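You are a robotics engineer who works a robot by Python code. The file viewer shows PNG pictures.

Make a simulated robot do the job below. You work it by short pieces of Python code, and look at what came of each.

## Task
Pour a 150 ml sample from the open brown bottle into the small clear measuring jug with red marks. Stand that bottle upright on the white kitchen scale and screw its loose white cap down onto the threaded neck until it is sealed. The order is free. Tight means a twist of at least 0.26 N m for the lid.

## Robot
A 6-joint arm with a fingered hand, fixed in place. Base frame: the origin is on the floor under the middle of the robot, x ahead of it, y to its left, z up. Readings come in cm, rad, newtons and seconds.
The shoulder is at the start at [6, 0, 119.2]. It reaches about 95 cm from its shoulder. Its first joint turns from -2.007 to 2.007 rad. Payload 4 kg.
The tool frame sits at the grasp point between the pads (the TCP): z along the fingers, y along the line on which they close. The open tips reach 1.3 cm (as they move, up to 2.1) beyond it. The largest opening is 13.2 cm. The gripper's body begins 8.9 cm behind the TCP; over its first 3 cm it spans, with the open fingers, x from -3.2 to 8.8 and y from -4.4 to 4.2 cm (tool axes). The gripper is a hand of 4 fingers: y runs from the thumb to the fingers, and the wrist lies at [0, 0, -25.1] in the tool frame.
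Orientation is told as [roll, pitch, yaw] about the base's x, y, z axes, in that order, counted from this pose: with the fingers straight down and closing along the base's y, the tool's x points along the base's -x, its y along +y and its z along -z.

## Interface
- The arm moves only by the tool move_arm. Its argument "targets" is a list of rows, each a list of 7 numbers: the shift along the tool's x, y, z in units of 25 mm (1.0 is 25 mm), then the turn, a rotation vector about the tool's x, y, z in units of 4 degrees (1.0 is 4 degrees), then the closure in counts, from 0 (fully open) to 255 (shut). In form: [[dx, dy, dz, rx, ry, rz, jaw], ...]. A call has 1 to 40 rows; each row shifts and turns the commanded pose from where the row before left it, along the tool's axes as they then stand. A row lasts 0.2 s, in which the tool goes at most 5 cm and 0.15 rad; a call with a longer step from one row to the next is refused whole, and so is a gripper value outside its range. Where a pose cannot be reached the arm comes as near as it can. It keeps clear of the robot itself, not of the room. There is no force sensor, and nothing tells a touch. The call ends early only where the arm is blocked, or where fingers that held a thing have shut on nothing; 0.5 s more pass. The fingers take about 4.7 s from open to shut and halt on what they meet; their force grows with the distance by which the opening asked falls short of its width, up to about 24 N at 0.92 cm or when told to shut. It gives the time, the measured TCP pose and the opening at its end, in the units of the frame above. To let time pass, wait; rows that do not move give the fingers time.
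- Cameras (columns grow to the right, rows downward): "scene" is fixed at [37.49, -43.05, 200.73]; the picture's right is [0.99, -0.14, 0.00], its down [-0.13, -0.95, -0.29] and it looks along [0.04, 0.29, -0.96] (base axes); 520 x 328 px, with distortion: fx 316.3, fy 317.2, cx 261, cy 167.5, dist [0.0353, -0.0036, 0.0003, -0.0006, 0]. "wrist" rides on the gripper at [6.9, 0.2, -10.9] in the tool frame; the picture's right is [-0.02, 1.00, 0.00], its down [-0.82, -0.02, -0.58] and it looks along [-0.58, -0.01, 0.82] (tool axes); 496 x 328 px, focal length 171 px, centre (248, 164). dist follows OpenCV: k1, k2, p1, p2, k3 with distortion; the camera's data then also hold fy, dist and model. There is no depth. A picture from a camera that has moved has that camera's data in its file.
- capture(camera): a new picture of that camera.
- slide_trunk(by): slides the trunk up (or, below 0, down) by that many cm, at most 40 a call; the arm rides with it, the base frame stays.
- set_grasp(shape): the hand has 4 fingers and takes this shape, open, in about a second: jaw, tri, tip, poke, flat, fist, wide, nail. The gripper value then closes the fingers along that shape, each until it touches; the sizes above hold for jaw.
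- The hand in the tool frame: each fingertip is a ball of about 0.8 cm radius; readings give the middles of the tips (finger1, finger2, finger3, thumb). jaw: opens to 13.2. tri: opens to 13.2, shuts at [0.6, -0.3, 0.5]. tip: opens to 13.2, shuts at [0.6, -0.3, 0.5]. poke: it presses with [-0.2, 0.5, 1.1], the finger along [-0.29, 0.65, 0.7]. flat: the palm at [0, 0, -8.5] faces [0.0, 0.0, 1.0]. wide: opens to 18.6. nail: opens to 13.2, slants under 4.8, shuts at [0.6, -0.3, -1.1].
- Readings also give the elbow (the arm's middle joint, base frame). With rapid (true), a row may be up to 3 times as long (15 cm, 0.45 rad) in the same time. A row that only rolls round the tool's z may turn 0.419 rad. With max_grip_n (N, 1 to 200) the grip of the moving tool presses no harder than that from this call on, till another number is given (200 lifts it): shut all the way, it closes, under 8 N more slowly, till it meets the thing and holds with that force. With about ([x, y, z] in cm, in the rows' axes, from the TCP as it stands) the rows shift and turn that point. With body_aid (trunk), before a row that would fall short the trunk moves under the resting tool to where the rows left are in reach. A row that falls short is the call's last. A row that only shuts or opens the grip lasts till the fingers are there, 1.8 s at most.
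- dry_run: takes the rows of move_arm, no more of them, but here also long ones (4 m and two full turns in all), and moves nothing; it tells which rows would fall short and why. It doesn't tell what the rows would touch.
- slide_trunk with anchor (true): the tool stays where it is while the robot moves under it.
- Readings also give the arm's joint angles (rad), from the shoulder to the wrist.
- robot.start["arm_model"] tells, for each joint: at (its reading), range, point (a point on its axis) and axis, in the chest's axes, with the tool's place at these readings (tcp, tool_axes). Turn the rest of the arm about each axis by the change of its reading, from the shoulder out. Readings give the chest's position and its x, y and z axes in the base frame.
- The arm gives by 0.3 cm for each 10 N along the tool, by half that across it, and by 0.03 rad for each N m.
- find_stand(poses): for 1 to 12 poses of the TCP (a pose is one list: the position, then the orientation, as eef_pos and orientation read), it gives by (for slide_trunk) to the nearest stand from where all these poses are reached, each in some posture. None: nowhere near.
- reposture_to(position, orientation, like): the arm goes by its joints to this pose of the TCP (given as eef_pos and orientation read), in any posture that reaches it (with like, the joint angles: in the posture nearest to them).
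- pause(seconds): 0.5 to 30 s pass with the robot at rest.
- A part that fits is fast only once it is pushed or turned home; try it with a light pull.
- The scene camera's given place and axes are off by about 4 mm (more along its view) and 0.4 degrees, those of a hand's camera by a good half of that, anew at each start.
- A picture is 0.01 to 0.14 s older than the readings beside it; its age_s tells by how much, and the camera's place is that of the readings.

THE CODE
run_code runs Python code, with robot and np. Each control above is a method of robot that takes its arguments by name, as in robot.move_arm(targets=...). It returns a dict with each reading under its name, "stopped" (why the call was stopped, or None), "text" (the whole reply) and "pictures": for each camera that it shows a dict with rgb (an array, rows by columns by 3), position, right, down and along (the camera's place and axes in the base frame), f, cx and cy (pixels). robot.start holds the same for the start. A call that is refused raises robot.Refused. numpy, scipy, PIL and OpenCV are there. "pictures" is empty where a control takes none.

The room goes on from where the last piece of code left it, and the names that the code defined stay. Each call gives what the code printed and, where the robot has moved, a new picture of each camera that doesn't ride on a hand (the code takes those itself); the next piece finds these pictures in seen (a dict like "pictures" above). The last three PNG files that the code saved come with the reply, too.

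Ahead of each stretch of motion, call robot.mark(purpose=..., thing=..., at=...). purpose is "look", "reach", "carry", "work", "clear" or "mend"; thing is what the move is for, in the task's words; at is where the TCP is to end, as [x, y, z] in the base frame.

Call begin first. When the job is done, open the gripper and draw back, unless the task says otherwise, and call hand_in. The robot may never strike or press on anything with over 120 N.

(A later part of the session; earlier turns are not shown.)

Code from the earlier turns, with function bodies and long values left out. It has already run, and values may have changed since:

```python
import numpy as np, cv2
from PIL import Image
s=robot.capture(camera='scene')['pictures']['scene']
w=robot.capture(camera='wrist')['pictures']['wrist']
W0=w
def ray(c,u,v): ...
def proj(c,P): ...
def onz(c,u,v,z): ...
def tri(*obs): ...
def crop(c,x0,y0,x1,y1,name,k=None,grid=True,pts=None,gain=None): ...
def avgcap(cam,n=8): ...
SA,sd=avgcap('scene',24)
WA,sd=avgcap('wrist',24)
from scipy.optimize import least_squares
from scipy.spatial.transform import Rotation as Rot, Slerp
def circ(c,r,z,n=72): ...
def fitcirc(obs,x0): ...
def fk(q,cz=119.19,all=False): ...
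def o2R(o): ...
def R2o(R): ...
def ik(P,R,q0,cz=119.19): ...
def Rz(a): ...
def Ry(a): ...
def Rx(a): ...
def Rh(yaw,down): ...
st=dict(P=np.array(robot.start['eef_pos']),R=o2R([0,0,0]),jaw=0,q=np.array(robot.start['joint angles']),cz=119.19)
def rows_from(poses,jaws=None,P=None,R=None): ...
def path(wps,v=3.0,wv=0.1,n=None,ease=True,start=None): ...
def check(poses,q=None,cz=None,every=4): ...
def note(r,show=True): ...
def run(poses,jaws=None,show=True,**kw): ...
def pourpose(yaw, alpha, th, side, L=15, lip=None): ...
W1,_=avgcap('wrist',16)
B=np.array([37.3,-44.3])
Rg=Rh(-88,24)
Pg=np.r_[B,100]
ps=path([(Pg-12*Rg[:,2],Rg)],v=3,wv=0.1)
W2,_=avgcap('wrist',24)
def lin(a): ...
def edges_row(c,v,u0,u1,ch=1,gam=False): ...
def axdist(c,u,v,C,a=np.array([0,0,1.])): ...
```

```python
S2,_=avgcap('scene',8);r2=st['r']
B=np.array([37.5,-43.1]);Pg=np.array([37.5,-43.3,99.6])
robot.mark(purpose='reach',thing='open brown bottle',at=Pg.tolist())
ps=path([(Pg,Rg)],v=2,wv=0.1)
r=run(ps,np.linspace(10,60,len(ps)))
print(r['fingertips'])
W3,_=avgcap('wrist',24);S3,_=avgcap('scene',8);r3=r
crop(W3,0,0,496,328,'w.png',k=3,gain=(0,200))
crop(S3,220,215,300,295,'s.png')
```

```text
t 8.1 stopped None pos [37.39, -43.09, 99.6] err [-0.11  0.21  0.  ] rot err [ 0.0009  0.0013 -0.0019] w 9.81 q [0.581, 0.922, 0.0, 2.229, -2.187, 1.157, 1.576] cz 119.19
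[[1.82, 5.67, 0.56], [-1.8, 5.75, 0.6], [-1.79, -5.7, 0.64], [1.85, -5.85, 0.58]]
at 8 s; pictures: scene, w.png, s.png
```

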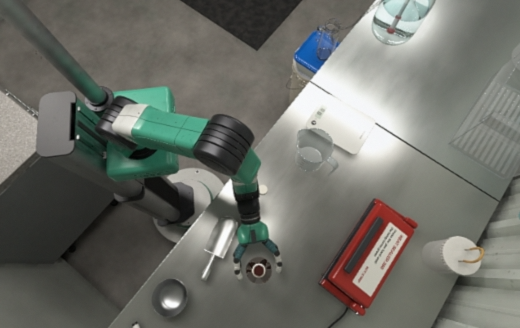

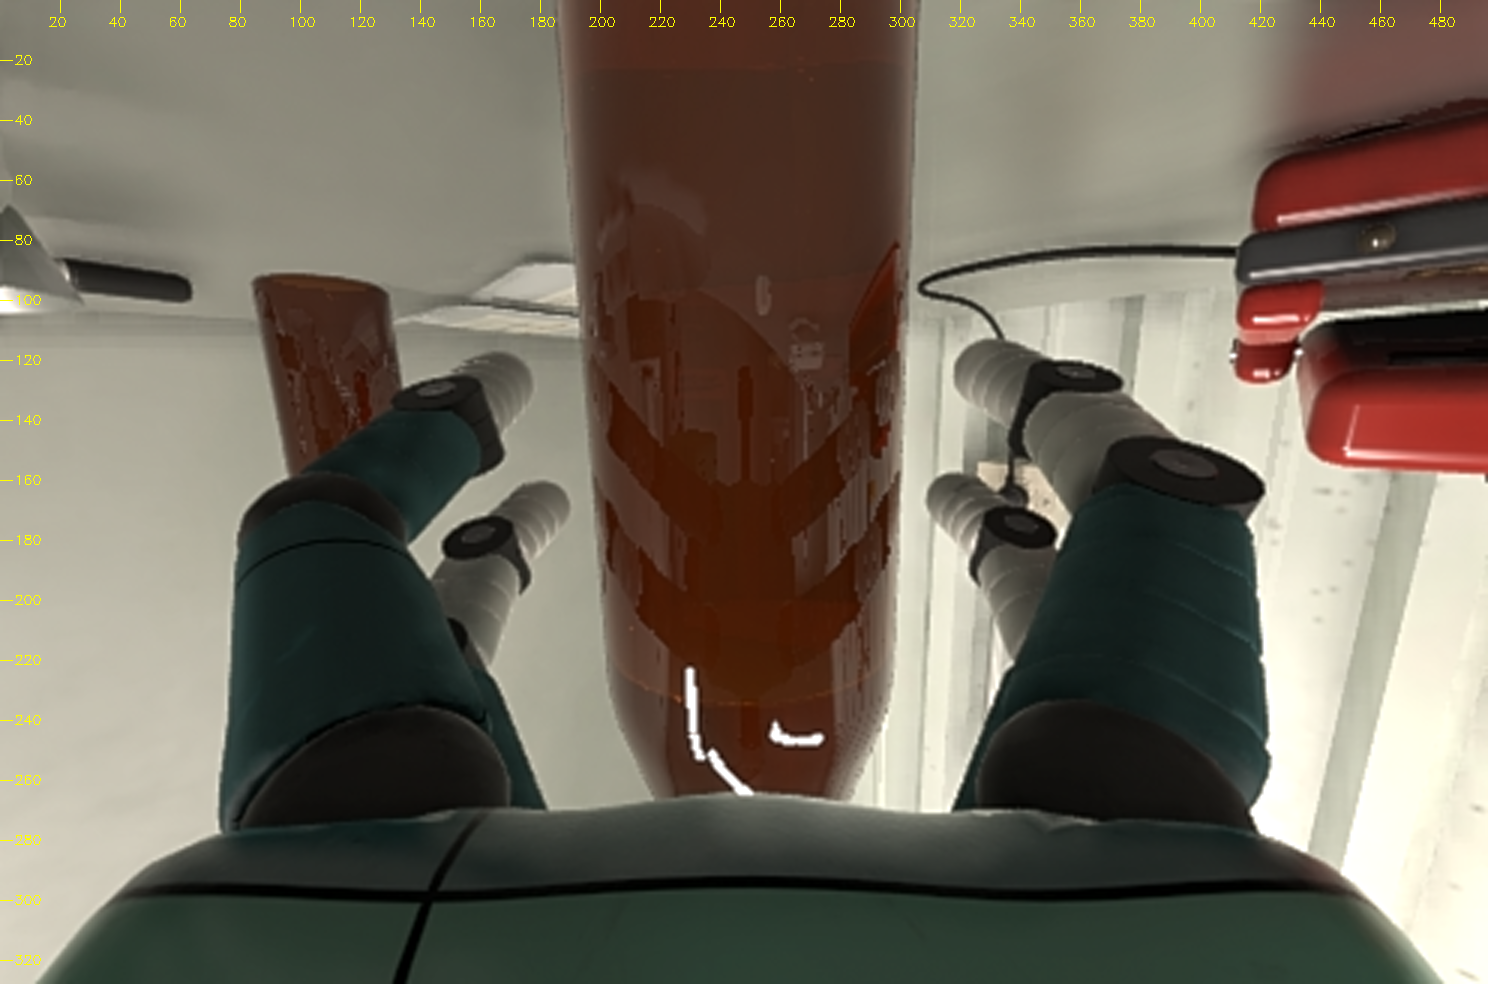

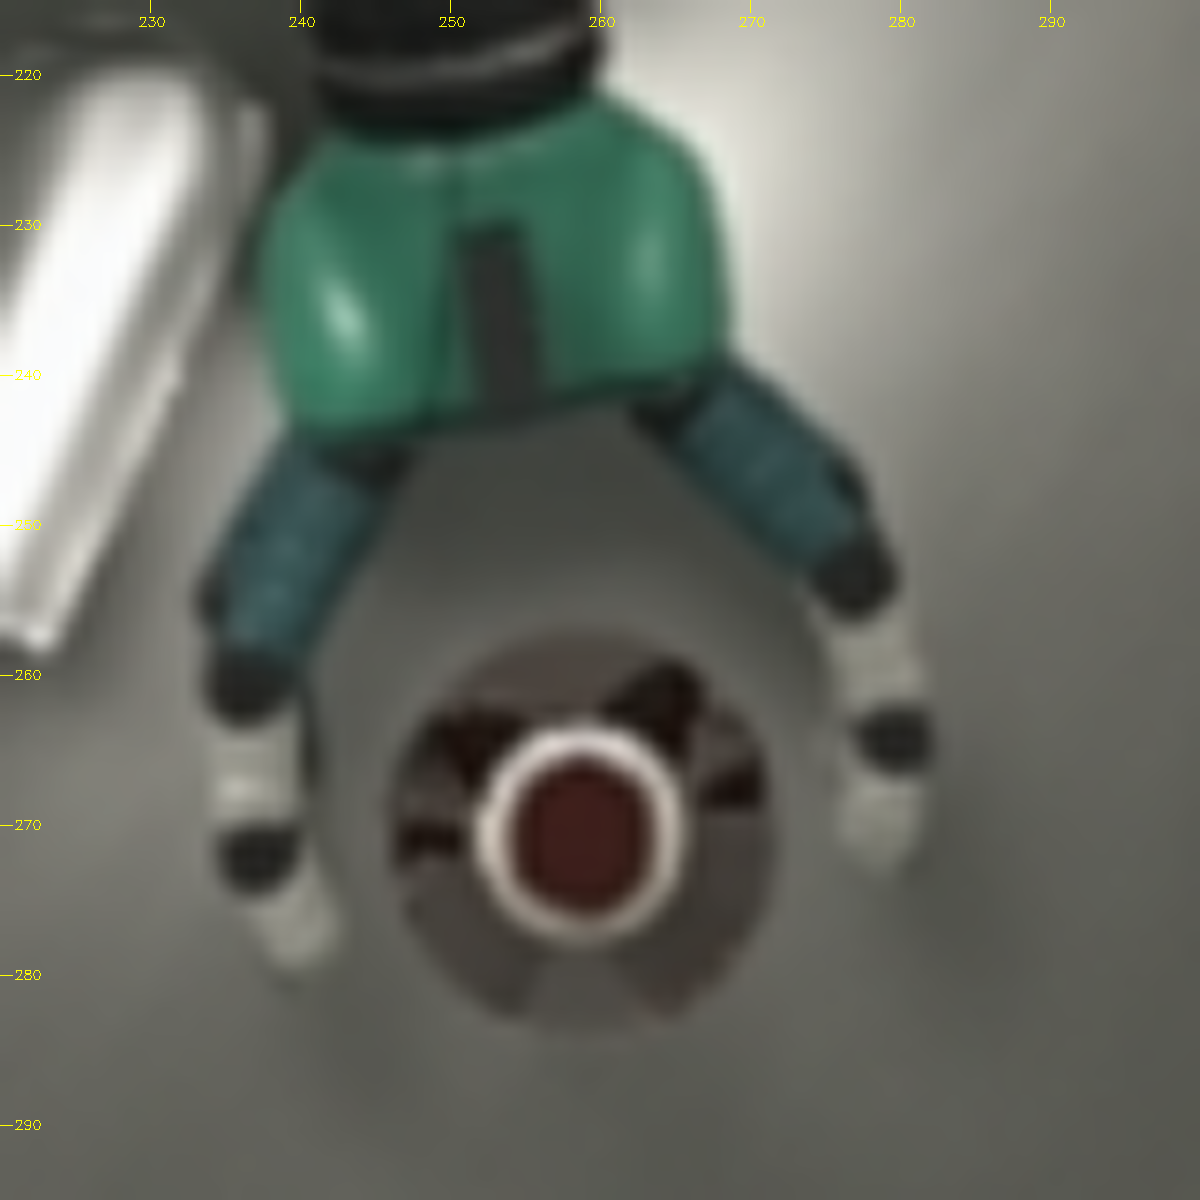

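```python
def edge_near(c,v,u,sg,hw=5,ch=1):
    row=c['rgb'][v-1:v+2,:,ch].mean(0);g=np.diff(row)*sg
    u=int(round(u));i=u-hw+np.argmax(g[u-hw:u+hw]);k=np.arange(i-1,i+2);ww=np.clip(g[k],0,None)
    return (ww*(k+1)).sum()/ww.sum()
obs=[]
for v in range(118,142,4): obs+=[(W2,edge_near(W2,v,221.7,-1,3),v+.5),(W2,edge_near(W2,v,279,1,3),v+.5)]
for v in range(120,216,8): obs+=[(W3,edge_near(W3,v,194+(v-120)*.08,-1,3),v+.5),(W3,edge_near(W3,v,303-(v-120)*.04,1,3),v+.5)]
rr=least_squares(lambda p:[abs(axdist(c,u,v,p[:2])[0])-p[2] for c,u,v in obs],[37.5,-43,3.65]);print(rr.x,np.abs(rr.fun).max())
B=rr.x[:2];RB=rr.x[2]
def hit(c,u,v,C,r,far=False):
    o,d=ray(c,u,v);a=d[:2]@d[:2];b=d[:2]@(o[:2]-C);cc=(o[:2]-C)@(o[:2]-C)-r*r
    t=(-b+(1 if far else -1)*np.sqrt(max(b*b-a*cc,0)))/a;return o+t*d
print('level',hit(W3,248,234.5,B,3.5),hit(W2,250,137.3,B,3.5),hit(W3,250,200,B,3.5,True))
print('top',hit(W2,252,222.3,B,1.33),hit(W1,218.8,178.7,B,1.33,True))
print('base',hit(W1,219,78.6,B,3.5),hit(W0,75,76,B,3.5))
print('lowband',hit(W3,248,23,B,3.5,True),hit(W2,248,23,B,3.5,True),hit(W3,248,23,B,3.5),hit(W2,248,23,B,3.5))
prof=[]
ul,ur=222.3,279
for v in range(140,221,2):
    ul=edge_near(W2,v,ul+.5,-1,3,2);ur=edge_near(W2,v,ur-.5,1,3,2);a=axdist(W2,ul,v+.5,B);b=axdist(W2,ur,v+.5,B)
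    prof.append(((a[1]+b[1])/2,abs(a[0]-b[0])/2))
print(np.round(prof,2).tolist())
crop(W3,190,170,310,270,'w.png',gain=(0,100))
```

```text
[ 37.43851491 -42.98257203   3.67630812] 0.18125841255848574
level [ 37.1285273  -39.49632653 103.7835179 ] [ 37.38263029 -39.48301821 103.87454319] [ 37.46573333 -46.48246619 104.60879933]
top [ 37.52575375 -41.65543625 115.48361415] [ 37.56954711 -44.30610161 115.56475519]
base [ 36.81341629 -39.5388456   90.23569882] [ 39.32683092 -40.03566472  90.31222577]
lowband [ 37.60528833 -46.47859643  89.06814813] [ 37.61677956 -46.47802933  89.03919421] [ 37.36834426 -39.48327552  92.81894555] [ 37.38249604 -39.48302036  92.77499345]
[[104.41, 3.67], [104.67, 3.67], [104.92, 3.67], [105.18, 3.64], [105.44, 3.6], [105.7, 3.54], [105.97, 3.45], [106.24, 3.4], [106.5, 3.31], [106.78, 3.21], [107.05, 3.14], [107.32, 3.06], [107.6, 2.97], [107.87, 2.88], [108.15, 2.79], [108.43, 2.7], [108.72, 2.62], [109.0, 2.55], [109.29, 2.44], [109.57, 2.37], [109.86, 2.26], [110.16, 2.15], [110.45, 2.09], [110.74, 1.98], [111.04, 1.86], [111.33, 1.82], [111.63, 1.7], [111.93, 1.6], [112.23, 1.53], [112.54, 1.44], [112.84, 1.38], [113.14, 1.34], [113.45, 1.35], [113.73, 1.62], [114.04, 1.59], [114.36, 1.47], [114.67, 1.37], [114.98, 1.35], [115.3, 1.34], [115.61, 1.32], [115.93, 1.26]]
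at 8 s; pictures: w.png
```

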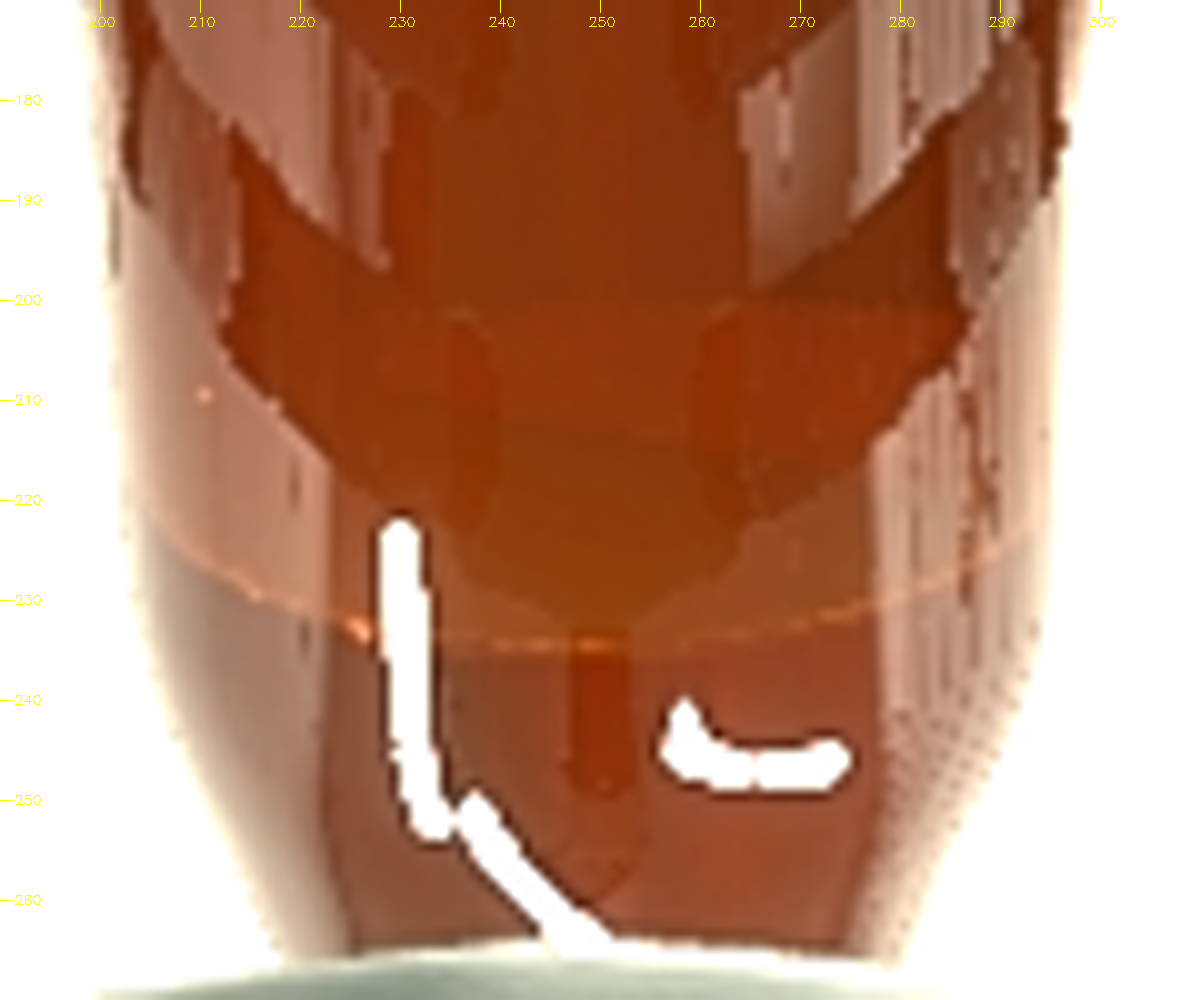

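```python
r=run([(st['P'],st['R'])],255)
print(r['fingertips'])
W4,_=avgcap('wrist',24);S4,_=avgcap('scene',8);r4=r
crop(W4,0,0,496,328,'w.png',k=3,gain=(0,200))
crop(S4,220,215,300,295,'s.png')
```

```text
t 10.3 stopped None pos [37.41, -43.07, 99.6] err [-0.09  0.23  0.  ] rot err [ 0.0009 -0.0004  0.0008] w 6.56 q [0.581, 0.918, 0.0, 2.229, -2.187, 1.152, 1.576] cz 119.19
[[1.83, 3.95, 0.5], [-1.76, 3.79, 0.49], [-1.79, -4.11, 0.55], [1.94, -4.29, 0.48]]
at 10 s; pictures: scene, w.png, s.png
```

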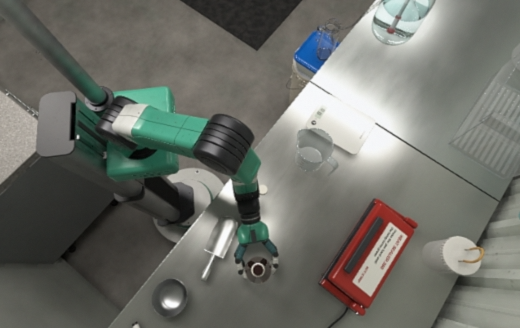

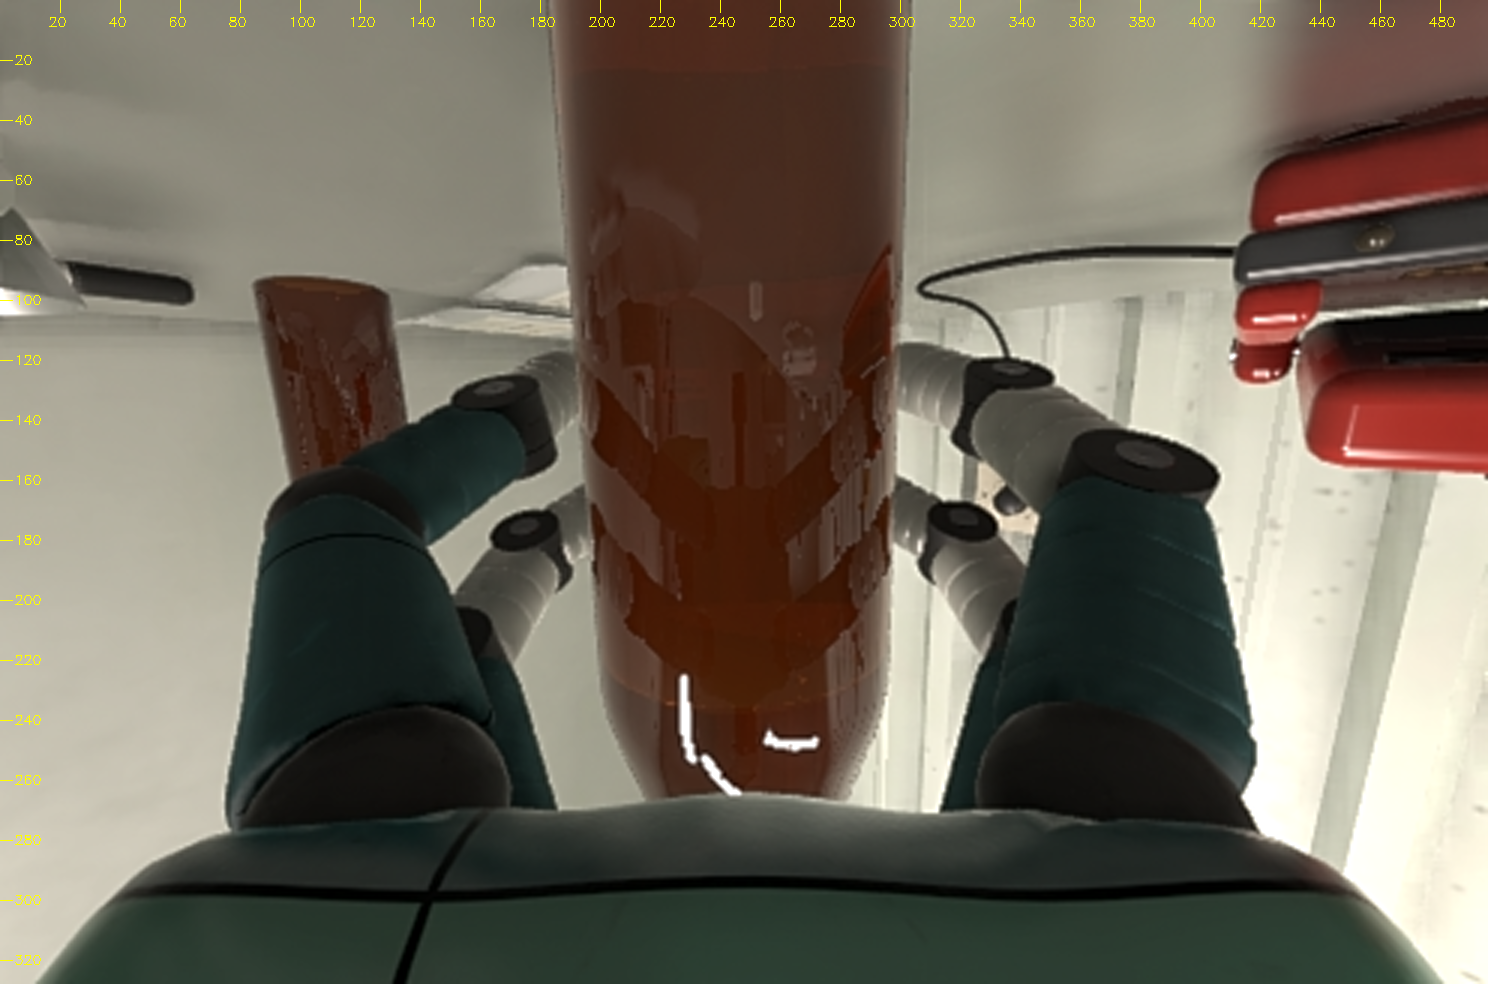

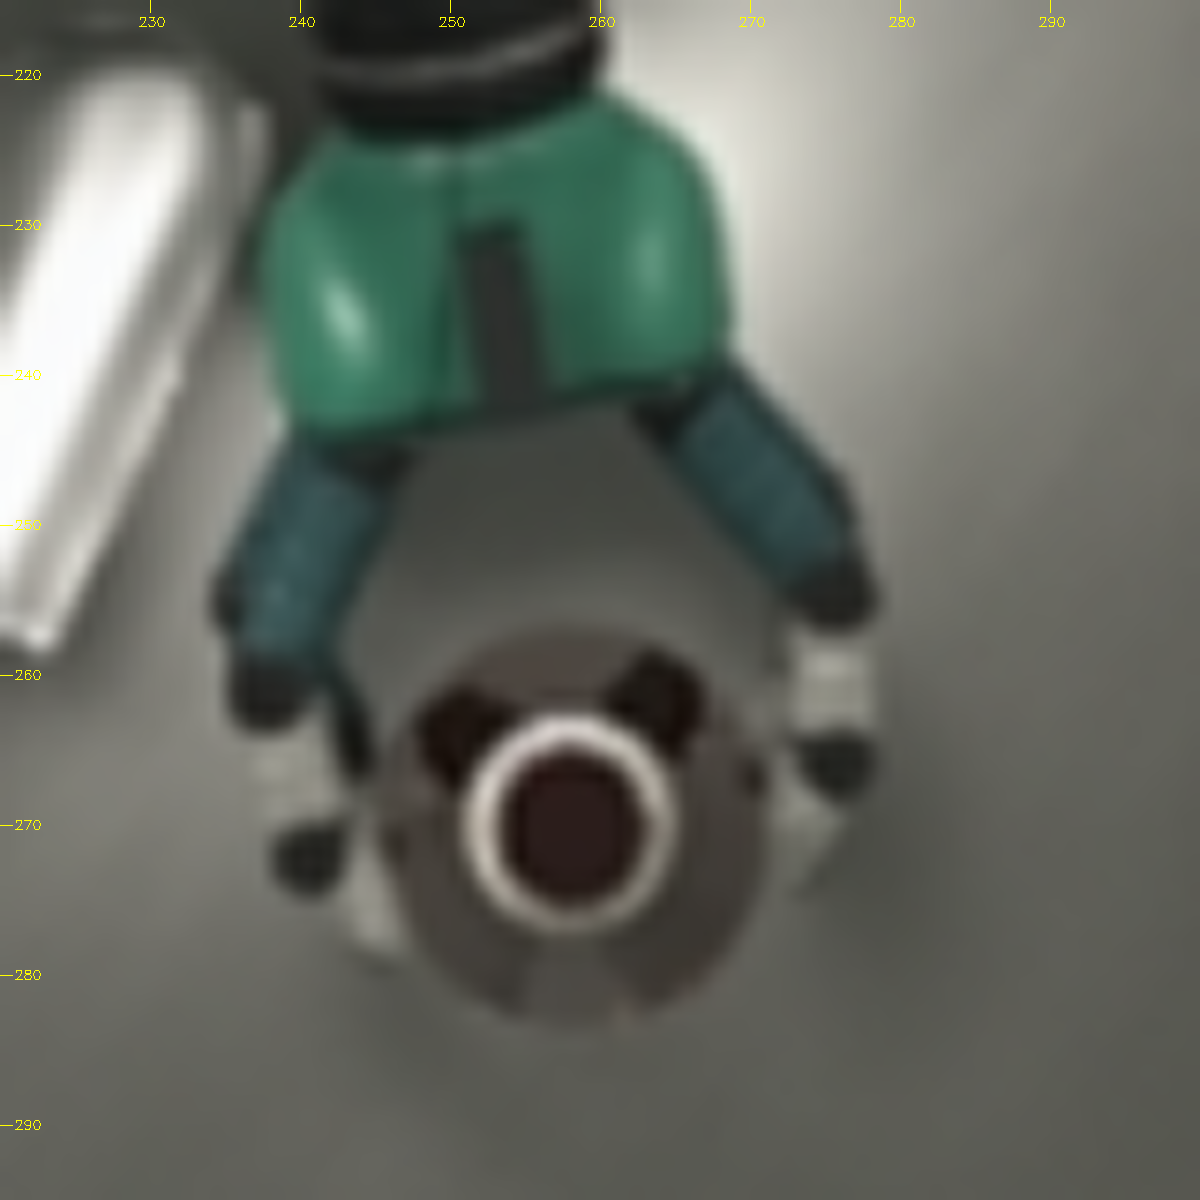

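```python
robot.mark(purpose='carry',thing='open brown bottle',at=[73,4,105.5])
ps=path([([37.6,-43.1,102],Rg),([39,-37,105],Rg)],v=1.5)
r=run(ps)
print(r['fingertips'])
W5,_=avgcap('wrist',16);r5=r
crop(W5,0,0,496,328,'w.png',k=3,gain=(0,200))
```

```text
t 12.5 stopped None pos [39.02, -37.02, 105.01] err [ 0.02 -0.02  0.01] rot err [-0.0001  0.0016  0.0002] w 6.56 q [0.41, 0.759, 0.0, 2.318, -1.986, 1.126, 1.504] cz 119.19
[[1.83, 3.95, 0.5], [-1.76, 3.79, 0.49], [-1.79, -4.11, 0.55], [1.94, -4.29, 0.48]]
at 13 s; pictures: scene, w.png
```

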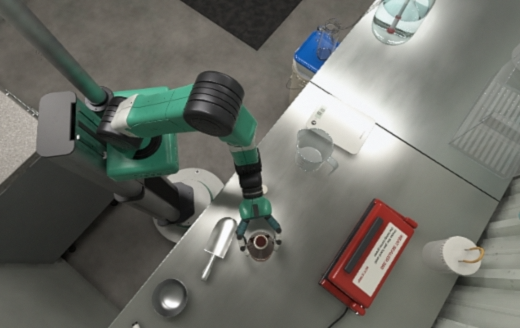

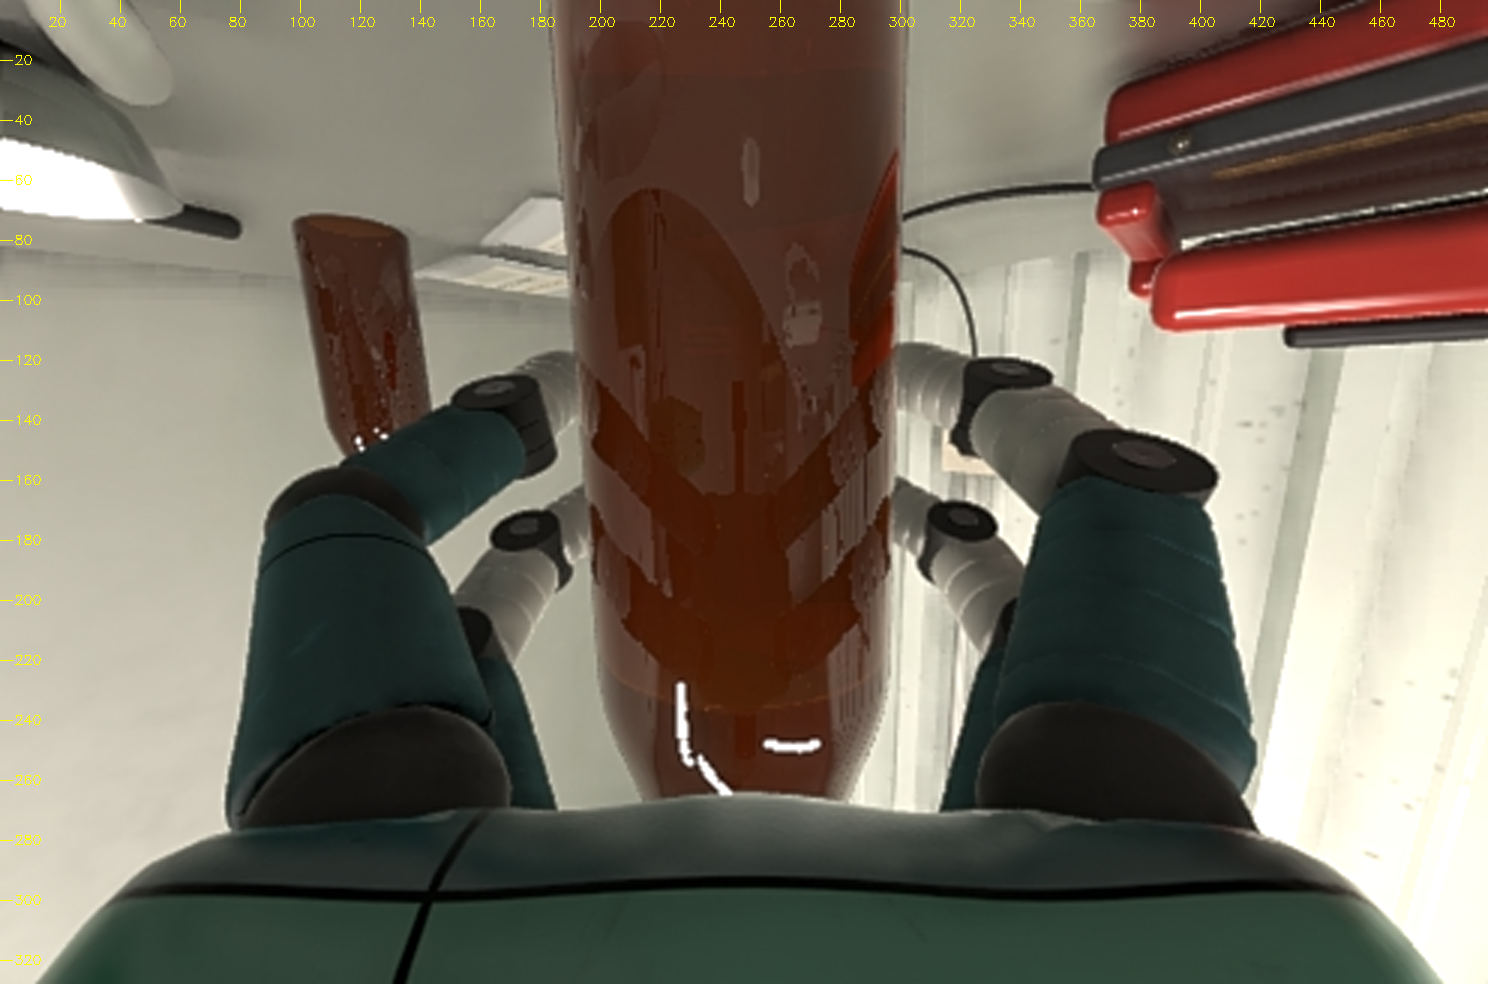

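```python
ps=path([([43,-12,105.5],Rh(-88,24)),([48,5,105.5],Rh(-86,24))],v=3)
check(ps,every=4)
d=robot.dry_run(targets=rows_from(ps));print(d['text'])
if 'every row is in reach' in d['text']:
    r=run(ps)
    W6,_=avgcap('wrist',24);r6=r;S6,_=avgcap('scene',8)
    crop(W6,0,0,496,328,'w.png',k=3,gain=(0,200))
    crop(W6,290,10,430,150,'w2.png',gain=(40,200))
```

```text
0 [ 39.1 -36.  105. ] [ 0.38  0.76  0.    2.33 -1.97  1.13  1.52] 0.0
4 [ 40.4 -25.6 105.3] [ 0.08  0.74  0.    2.37 -1.67  1.15  1.54] 0.0
8 [ 42.5 -14.3 105.5] [-0.24  0.75  0.    2.27 -1.32  1.18  1.44] 0.0
12 [ 45.3  -3.2 105.5] [-0.48  0.81  0.    2.04 -1.05  1.28  1.3 ] 0.0
16 [ 48.    5.  105.5] [-0.61  0.88  0.    1.8  -0.92  1.41  1.18] 0.0
max dq 0.09
every row is in reach
fingertips at the last pose, as now bent (base frame): [[51.9, 5.5, 103.7], [51.9, 4.1, 106.9], [44.0, 3.5, 107.0], [43.7, 5.0, 103.6]]
t 16.4 stopped None pos [48.13, 4.86, 105.34] err [ 0.13 -0.14 -0.16] rot err [ 0.0007  0.0029 -0.0014] w 6.49 q [-0.602, 0.887, 0.0, 1.799, -0.92, 1.41, 1.175] cz 119.19
at 16 s; pictures: scene, w.png, w2.png
```

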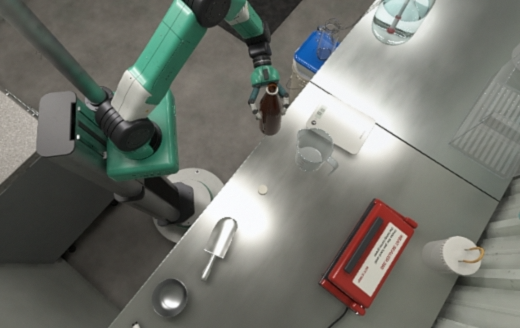

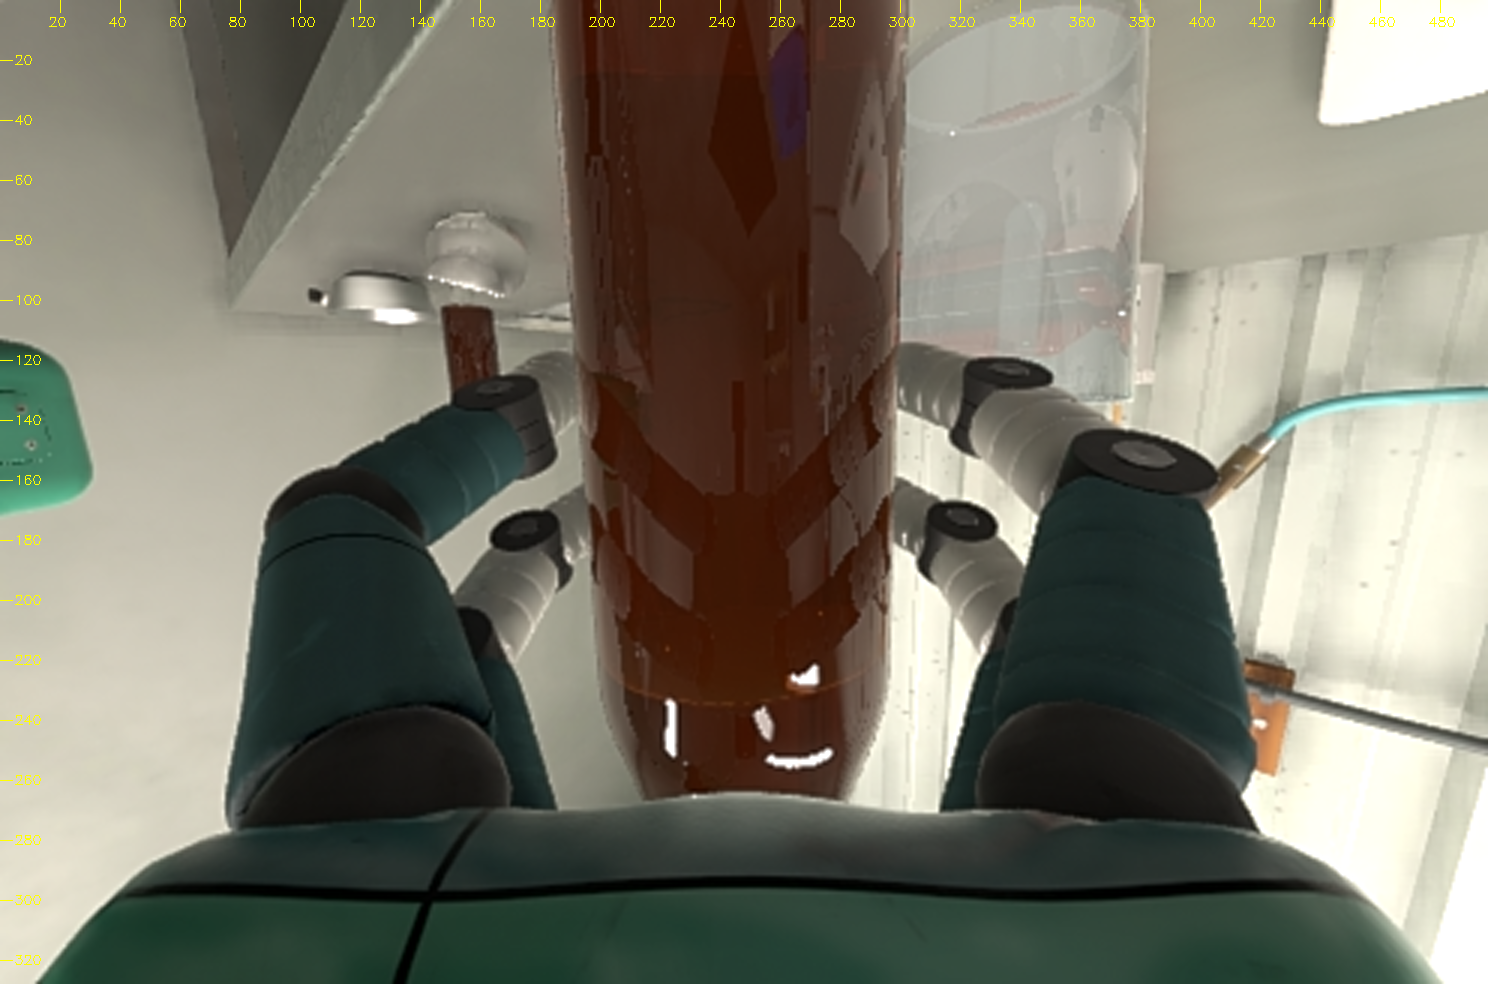

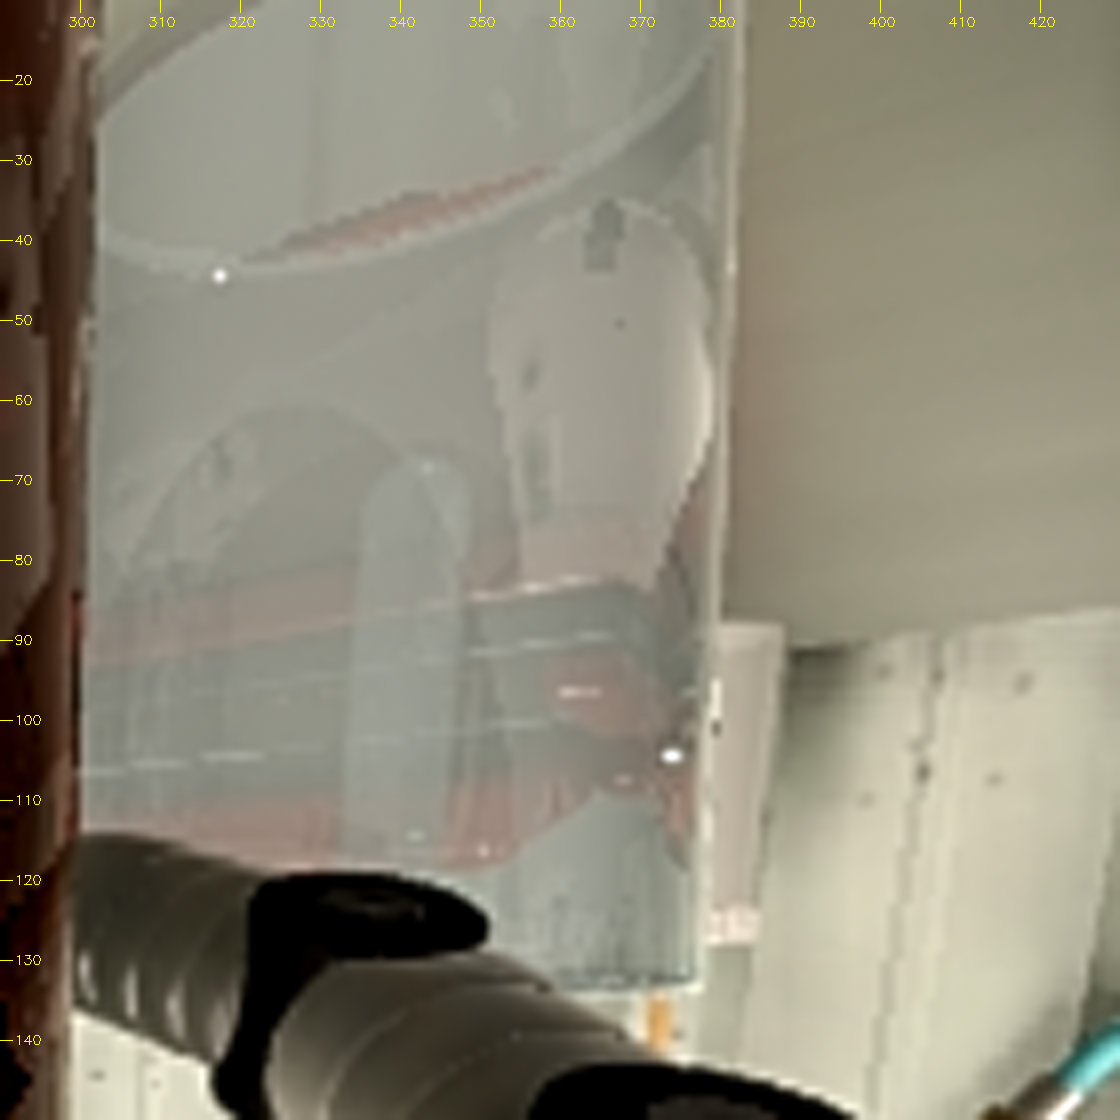

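```python
def sheet(items,name,k=14,h=10):
    tiles=[]
    for c,u,v,*rest in items:
        x0=int(u)-h;y0=int(v)-h
        im=np.pad(np.clip(c['rgb'],0,255).astype(np.uint8),((40,40),(40,40),(0,0)))
        a=cv2.resize(im[y0+40:y0+40+2*h,x0+40:x0+40+2*h],None,fx=k,fy=k,interpolation=cv2.INTER_CUBIC)
        cv2.drawMarker(a,(int((u-x0)*k),int((v-y0)*k)),(0,255,0),0,8,1)
        cv2.putText(a,f"{rest[0] if rest else ''} {u:.1f},{v:.1f}",(3,14),0,.45,(255,255,0),1);tiles.append(a)
    while len(tiles)%5: tiles.append(tiles[0]*0)
    Image.fromarray(np.vstack([np.hstack(tiles[i:i+5]) for i in range(0,len(tiles),5)])).save(name)
PTS={'ring':[(SA,258.8,270.4),(W1,219,171.8),(W2,251.7,207.6)],
'cap':[(SA,262.9,189.5),(WA,156.1,85.3)],
'button':[(SA,313.7,122.7),(WA,238.3,150.9)],
'seam':[(SA,310,81),(WA,288.7,152.7)],
'plug':[(W1,271.7,179),(W2,325,146.3)],
'scoop1':[(SA,223,258),(W1,175,80),(W2,128,25),(WA,37.5,16)],
'scoop2':[(SA,204.3,249.3),(W1,141.5,60)],
'knob':[(W2,386.3,60.5),(W3,459.5,80),(W5,393.5,48.7)],
'mark':[(W2,103.5,81),(W3,63.7,97),(W5,80.5,76),(W1,120.3,116)],
'cord':[(W1,248.2,132),(W2,297,82),(W3,307,95.7)],
'logo':[(SA,362.5,135),(WA,223.7,185.9)],
'digit':[(SA,319.3,113.2),(WA,248.4,157.2)],
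'digit2':[(SA,322.7,110.2),(WA,251.6,160.3)],
}
sheet([(c,u,v,k) for k in PTS for c,u,v in PTS[k]],'sheet.png')
crop(S6,245,65,305,145,'s.png')
```

```text
at 16 s; pictures: sheet.png, s.png
```

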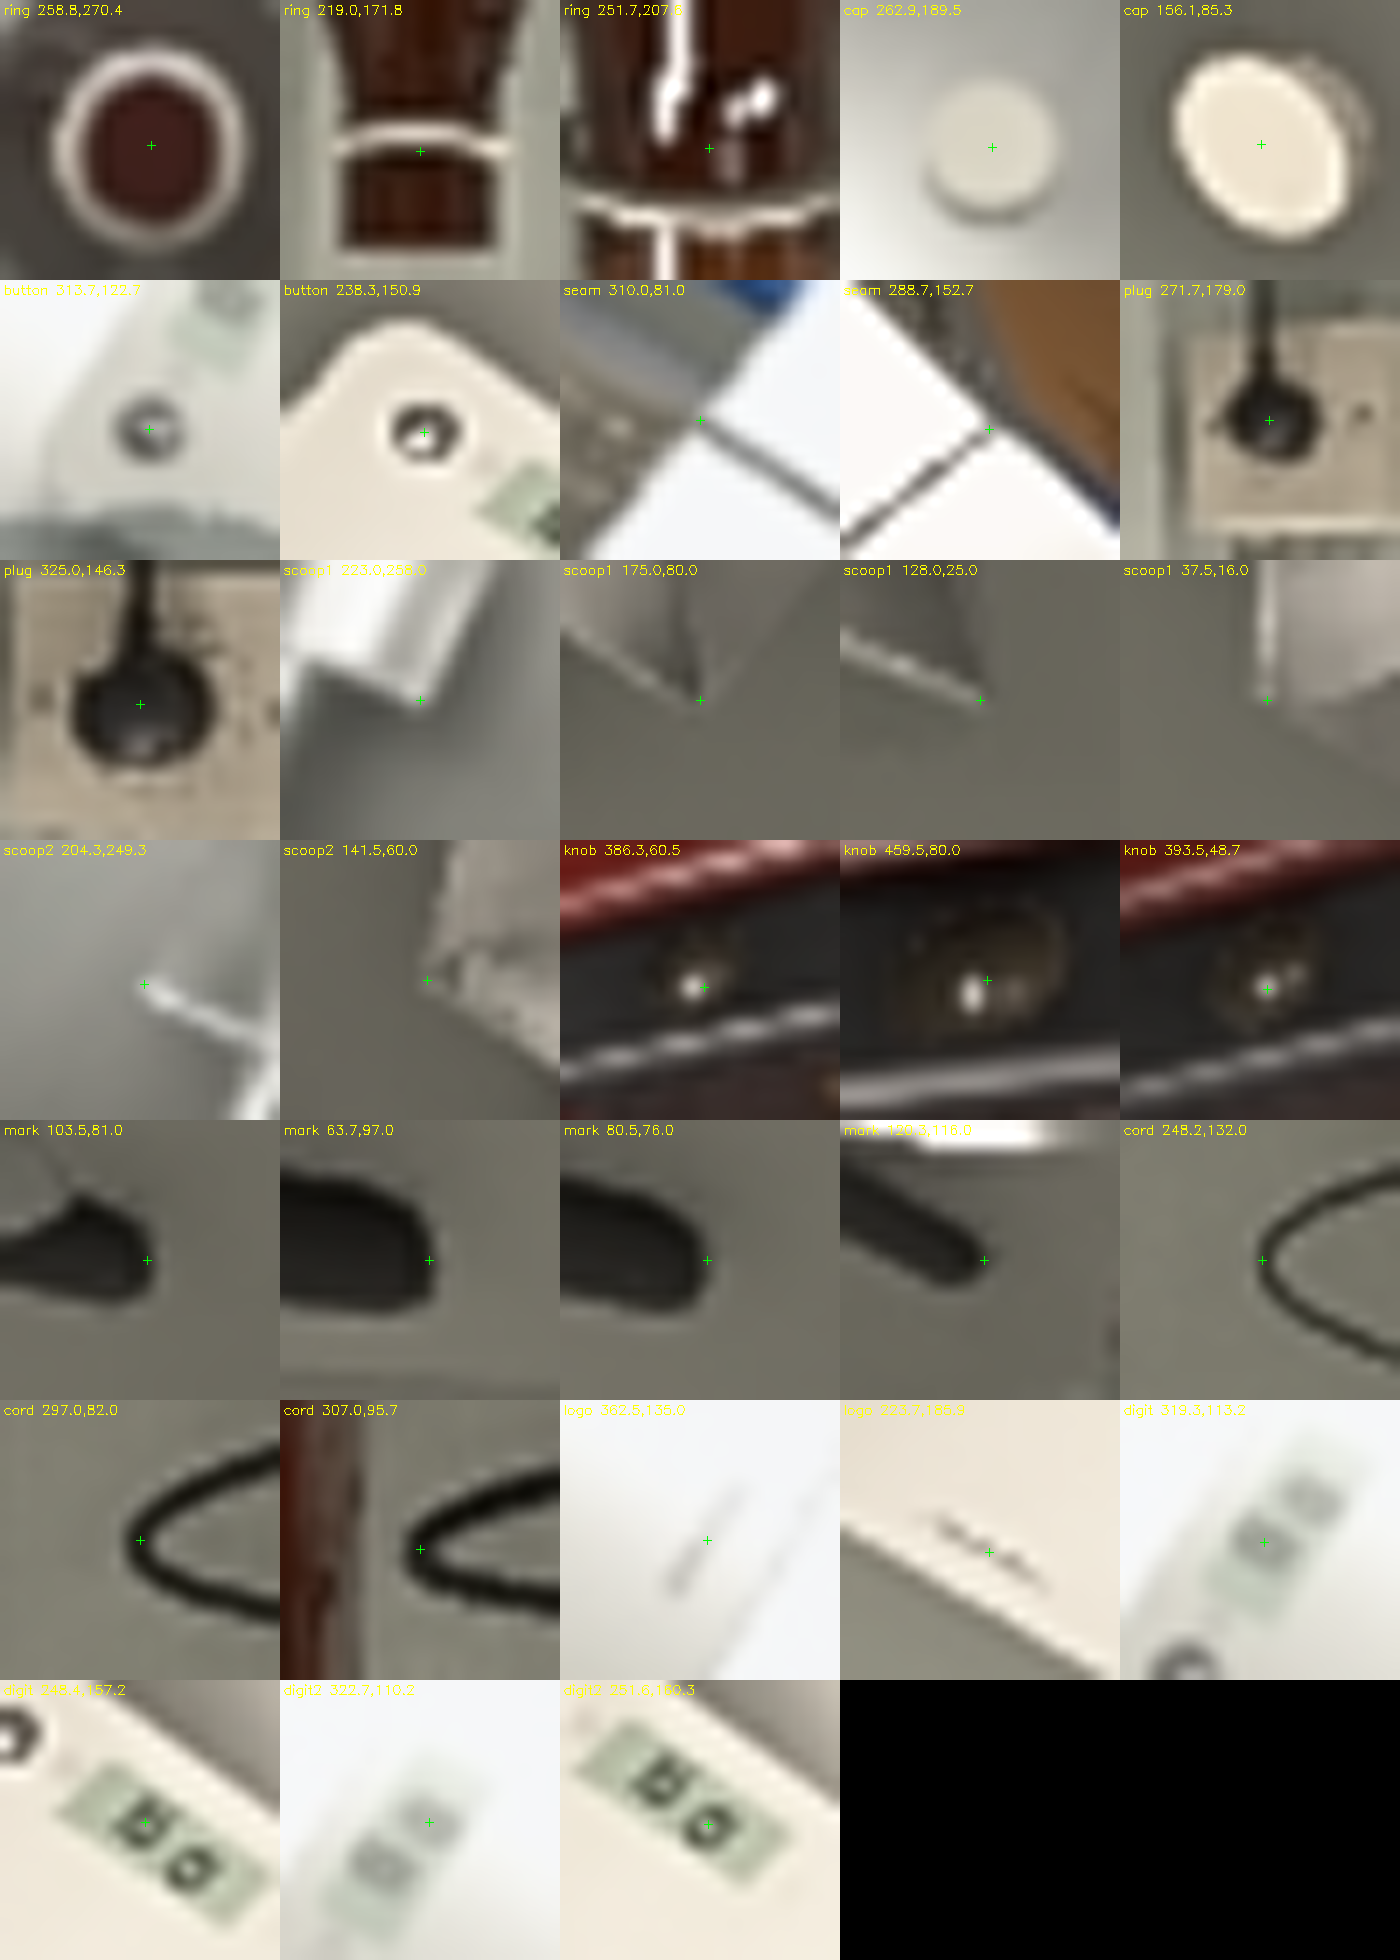

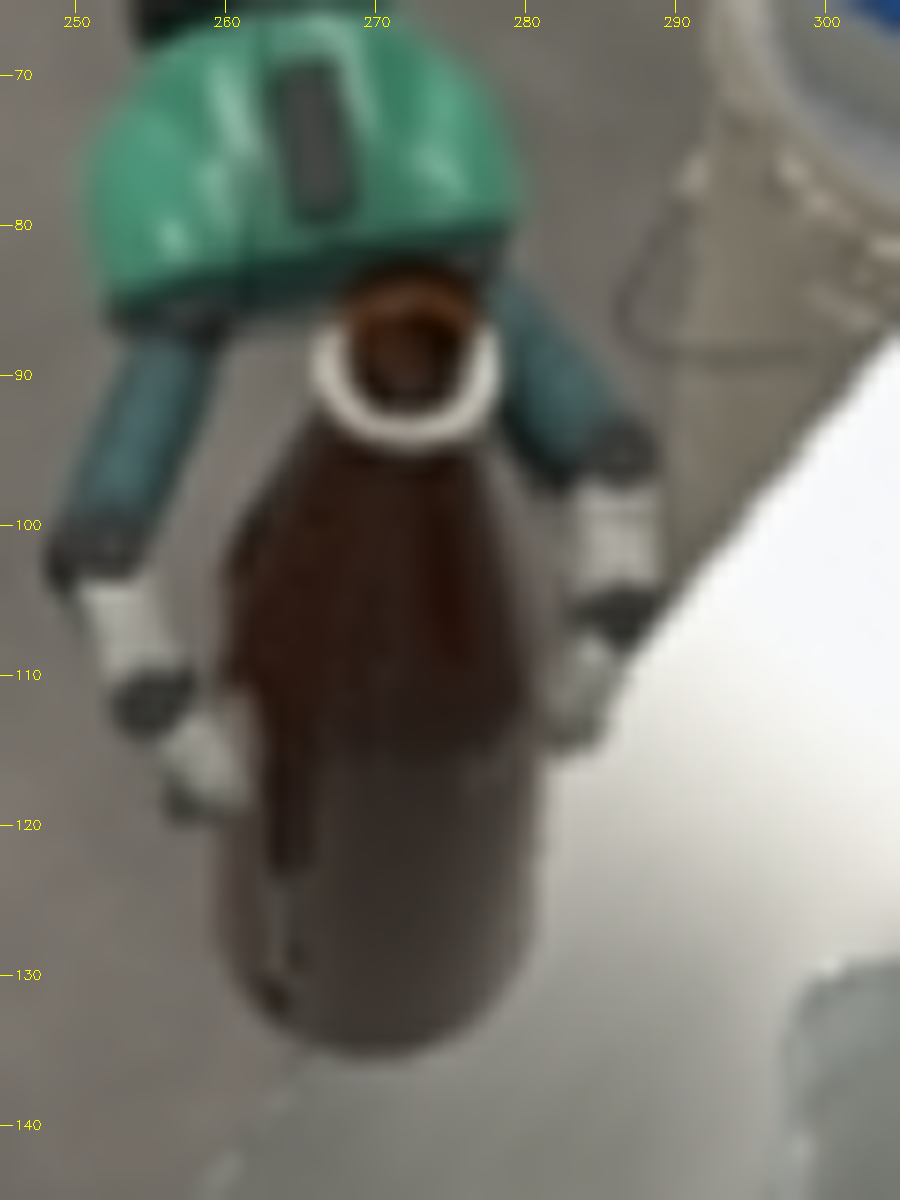

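```python
def corr(c,e):
    M=np.stack([c['right'],c['down'],c['along']],1);U,_,Vt=np.linalg.svd(M);M=U@Vt
    M2=M@Rot.from_rotvec(e[3:6]).as_matrix();d=dict(c)
    d['position']=np.array(c['position'])+M@e[:3];d['right'],d['down'],d['along']=M2.T;return d
def tp(r): return np.array(r['eef_pos']),o2R(r['orientation'])
PTS['cap'][0]=(SA,263.0,189.3);PTS['ring'][1]=(W1,219,171.5)
PTS['knob']=[(W2,386.0,59.3),(W3,459.6,79.3),(W5,393.7,48.2)]
PTS['cord']=[(W1,248.4,132),(W2,296.8,82.3),(W3,306.8,95.9)]
PTS['scoop1'][2]=(W2,128.6,25.2)
TPTS={'ringT':[(S4,r4,258.0,269.8),(S6,r6,272.1,89.3)],'strip':[(S4,r4,252.5,229.7),(S6,r6,265.4,68.9)]}
KNOWN=[(S3,r3,r3['fingertips'][2],240,277.3),(S3,r3,r3['fingertips'][1],278.3,270.6),(SA,robot.start,robot.start['fingertips'][3],703/3,219/3),(SA,robot.start,robot.start['fingertips'][2],749/3,214/3)]
def BA():
    names=list(PTS);tn=list(TPTS)
    X0=[tri(*PTS[k])[0] for k in names]
    T0=[]
    for k in tn:
        c,r,u,v=TPTS[k][0];P,R=tp(r);T0.append(R.T@(onz(c,u,v,P[2]+5)-P))
    def f(x):
        es,ew=x[:6],x[6:12];res=[es/np.r_[.4,.4,.7,.007,.007,.007],ew/np.r_[.22,.22,.35,.004,.004,.004]]
        X=x[12:].reshape(-1,3)
        for k,p in zip(names,X):
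            for c,u,v in PTS[k]: res.append((proj(corr(c,es if 'dist' in c else ew),p)[0]-[u,v])/.4)
        for k,p in zip(tn,X[len(names):]):
            for c,r,u,v in TPTS[k]:
                P,R=tp(r);res.append((proj(corr(c,es),P+R@p)[0]-[u,v])/.6)
        P,R=tp(r4);res.append([((P+R@X[len(names)])[2]-X[0][2])/.1])
        for c,r,p,u,v in KNOWN:
            P,R=tp(r);res.append((proj(corr(c,es if 'dist' in c else ew),P+R@np.array(p))[0]-[u,v])/1.0)
        return np.concatenate(res)
    r=least_squares(f,np.r_[np.zeros(12),np.ravel(X0),np.ravel(T0)],loss='soft_l1')
    sd=np.sqrt(np.diag(np.linalg.inv(r.jac.T@r.jac)))
    print('es',r.x[:6].round(4),sd[:6].round(4));print('ew',r.x[6:12].round(4),sd[6:12].round(4));print('rms',np.sqrt(np.mean(r.fun**2)),np.abs(r.fun).max())
    out=dict(zip(names+tn,r.x[12:].reshape(-1,3)))
    for k in out: print(k,out[k].round(2))
    return r.x[:6],r.x[6:12],out
ES,EW,X=BA()
def C(c): return corr(c,ES if 'dist' in c else EW)
rimobs=[(C(s),[(297.5,146),(298.6,152.4),(301.5,155.5),(304.5,158.3),(311,161.3),(320,161.7),(330,155),(332.8,146),(330,137),(322,130),(315,128.5)]),(C(w),[(168.5,156),(169.6,162.5),(172,167),(184.3,175.8),(193,177.5),(203,175),(208.5,169),(173,148),(181,143.8)]),(C(W1),[(441.5,0.5),(430,12.5),(419,27),(412,46),(414.5,53),(425,58),(438.5,58.2),(455,54.7),(475,48.7),(494,41.3)])]
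print('jug rim',fitcirc(rimobs,[62,-8,101,5.5]))
print('jug base',fitcirc([(C(s),[(295.3,160),(297.5,165),(305,171),(311,171.5),(317,169.5),(322,160),(319,151.5),(309,146.5)]),(C(w),[(191,128.5),(196,126.3),(202,126.3),(208,129.5),(213,135)])],[62,-8,89,4.5]))
print('inner',fitcirc([(C(s),[(322,160),(319,151.5),(309,146.5),(301,148)]),(C(W6),[(303,41),(317.5,44.3),(335,43),(350,38),(365,30),(378,18)])],[62,-8,89,4.5]))
for z in (91,92,93): print(z,[onz(C(w),*uv,z).round(1) for uv in [(236,140.5),(271,166.5),(236,198),(203.5,178.5)]],onz(C(W6),439,43,z).round(1))
```

```text
es [ 0.0949 -0.3422  0.9178  0.0052  0.0054 -0.0027] [0.2981 0.4052 0.2733 0.0042 0.0033 0.0026]
ew [ 0.038   0.0965  0.0867 -0.0031 -0.003   0.0008] [0.1316 0.191  0.1226 0.0026 0.0029 0.0026]
rms 0.6123499664561108 3.4085838254964074
ring [ 37.51 -43.15 114.19]
cap [ 42.43 -16.91  91.67]
button [64.9   5.68 92.03]
seam [67.28 24.5  90.17]
plug [ 66.92 -84.37 110.19]
scoop1 [ 26.68 -37.99  93.84]
scoop2 [ 20.79 -34.42  92.82]
knob [ 57.78 -47.7   93.6 ]
mark [  3.63 -64.74  91.15]
cord [ 51.77 -72.03  90.55]
logo [81.91 -1.56 91.88]
digit [67.74  9.26 91.99]
digit2 [69.32 10.44 91.76]
ringT [-13.28  -0.11  -6.1 ]
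strip [ -3.96   0.22 -13.71]
jug rim (array([ 60.72,  -7.66, 104.39,   5.85]), array([-0.18,  0.1 , -0.1 , -0.08, -0.1 , -0.03, -0.09, -0.09, -0.07,
        0.04, -0.02,  0.11,  0.08,  0.12,  0.14,  0.17,  0.06, -0.06,
        0.  ,  0.12,  0.08,  0.06,  0.02, -0.03, -0.04, -0.03,  0.  ,
       -0.08, -0.06, -0.05]))
jug base (array([60.76, -7.57, 90.32,  4.91]), array([-0.03, -0.17, -0.07, -0.07,  0.06,  0.03,  0.03, -0.03,  0.08,
        0.13,  0.18, -0.05, -0.07]))
inner (array([60.69, -7.59, 90.34,  4.91]), array([ 0.08,  0.09, -0.01,  0.06, -0.08, -0.04,  0.17, -0.  , -0.14,
       -0.13]))
91 [array([61.2,  5. , 91. ]), array([73., 18., 91.]), array([90.3,  3.1, 91. ]), array([78.4, -9.7, 91. ])] [ 78.9 -10.4  91. ]
92 [array([60.7,  5.1, 92. ]), array([72.2, 17.9, 92. ]), array([89.3,  3.2, 92. ]), array([77.6, -9.3, 92. ])] [76.4 -8.2 92. ]
93 [array([60.1,  5.2, 93. ]), array([71.5, 17.7, 93. ]), array([88.2,  3.3, 93. ]), array([76.8, -8.9, 93. ])] [73.9 -6.  93. ]
at 16 s; pictures: none, as the robot has not moved
```

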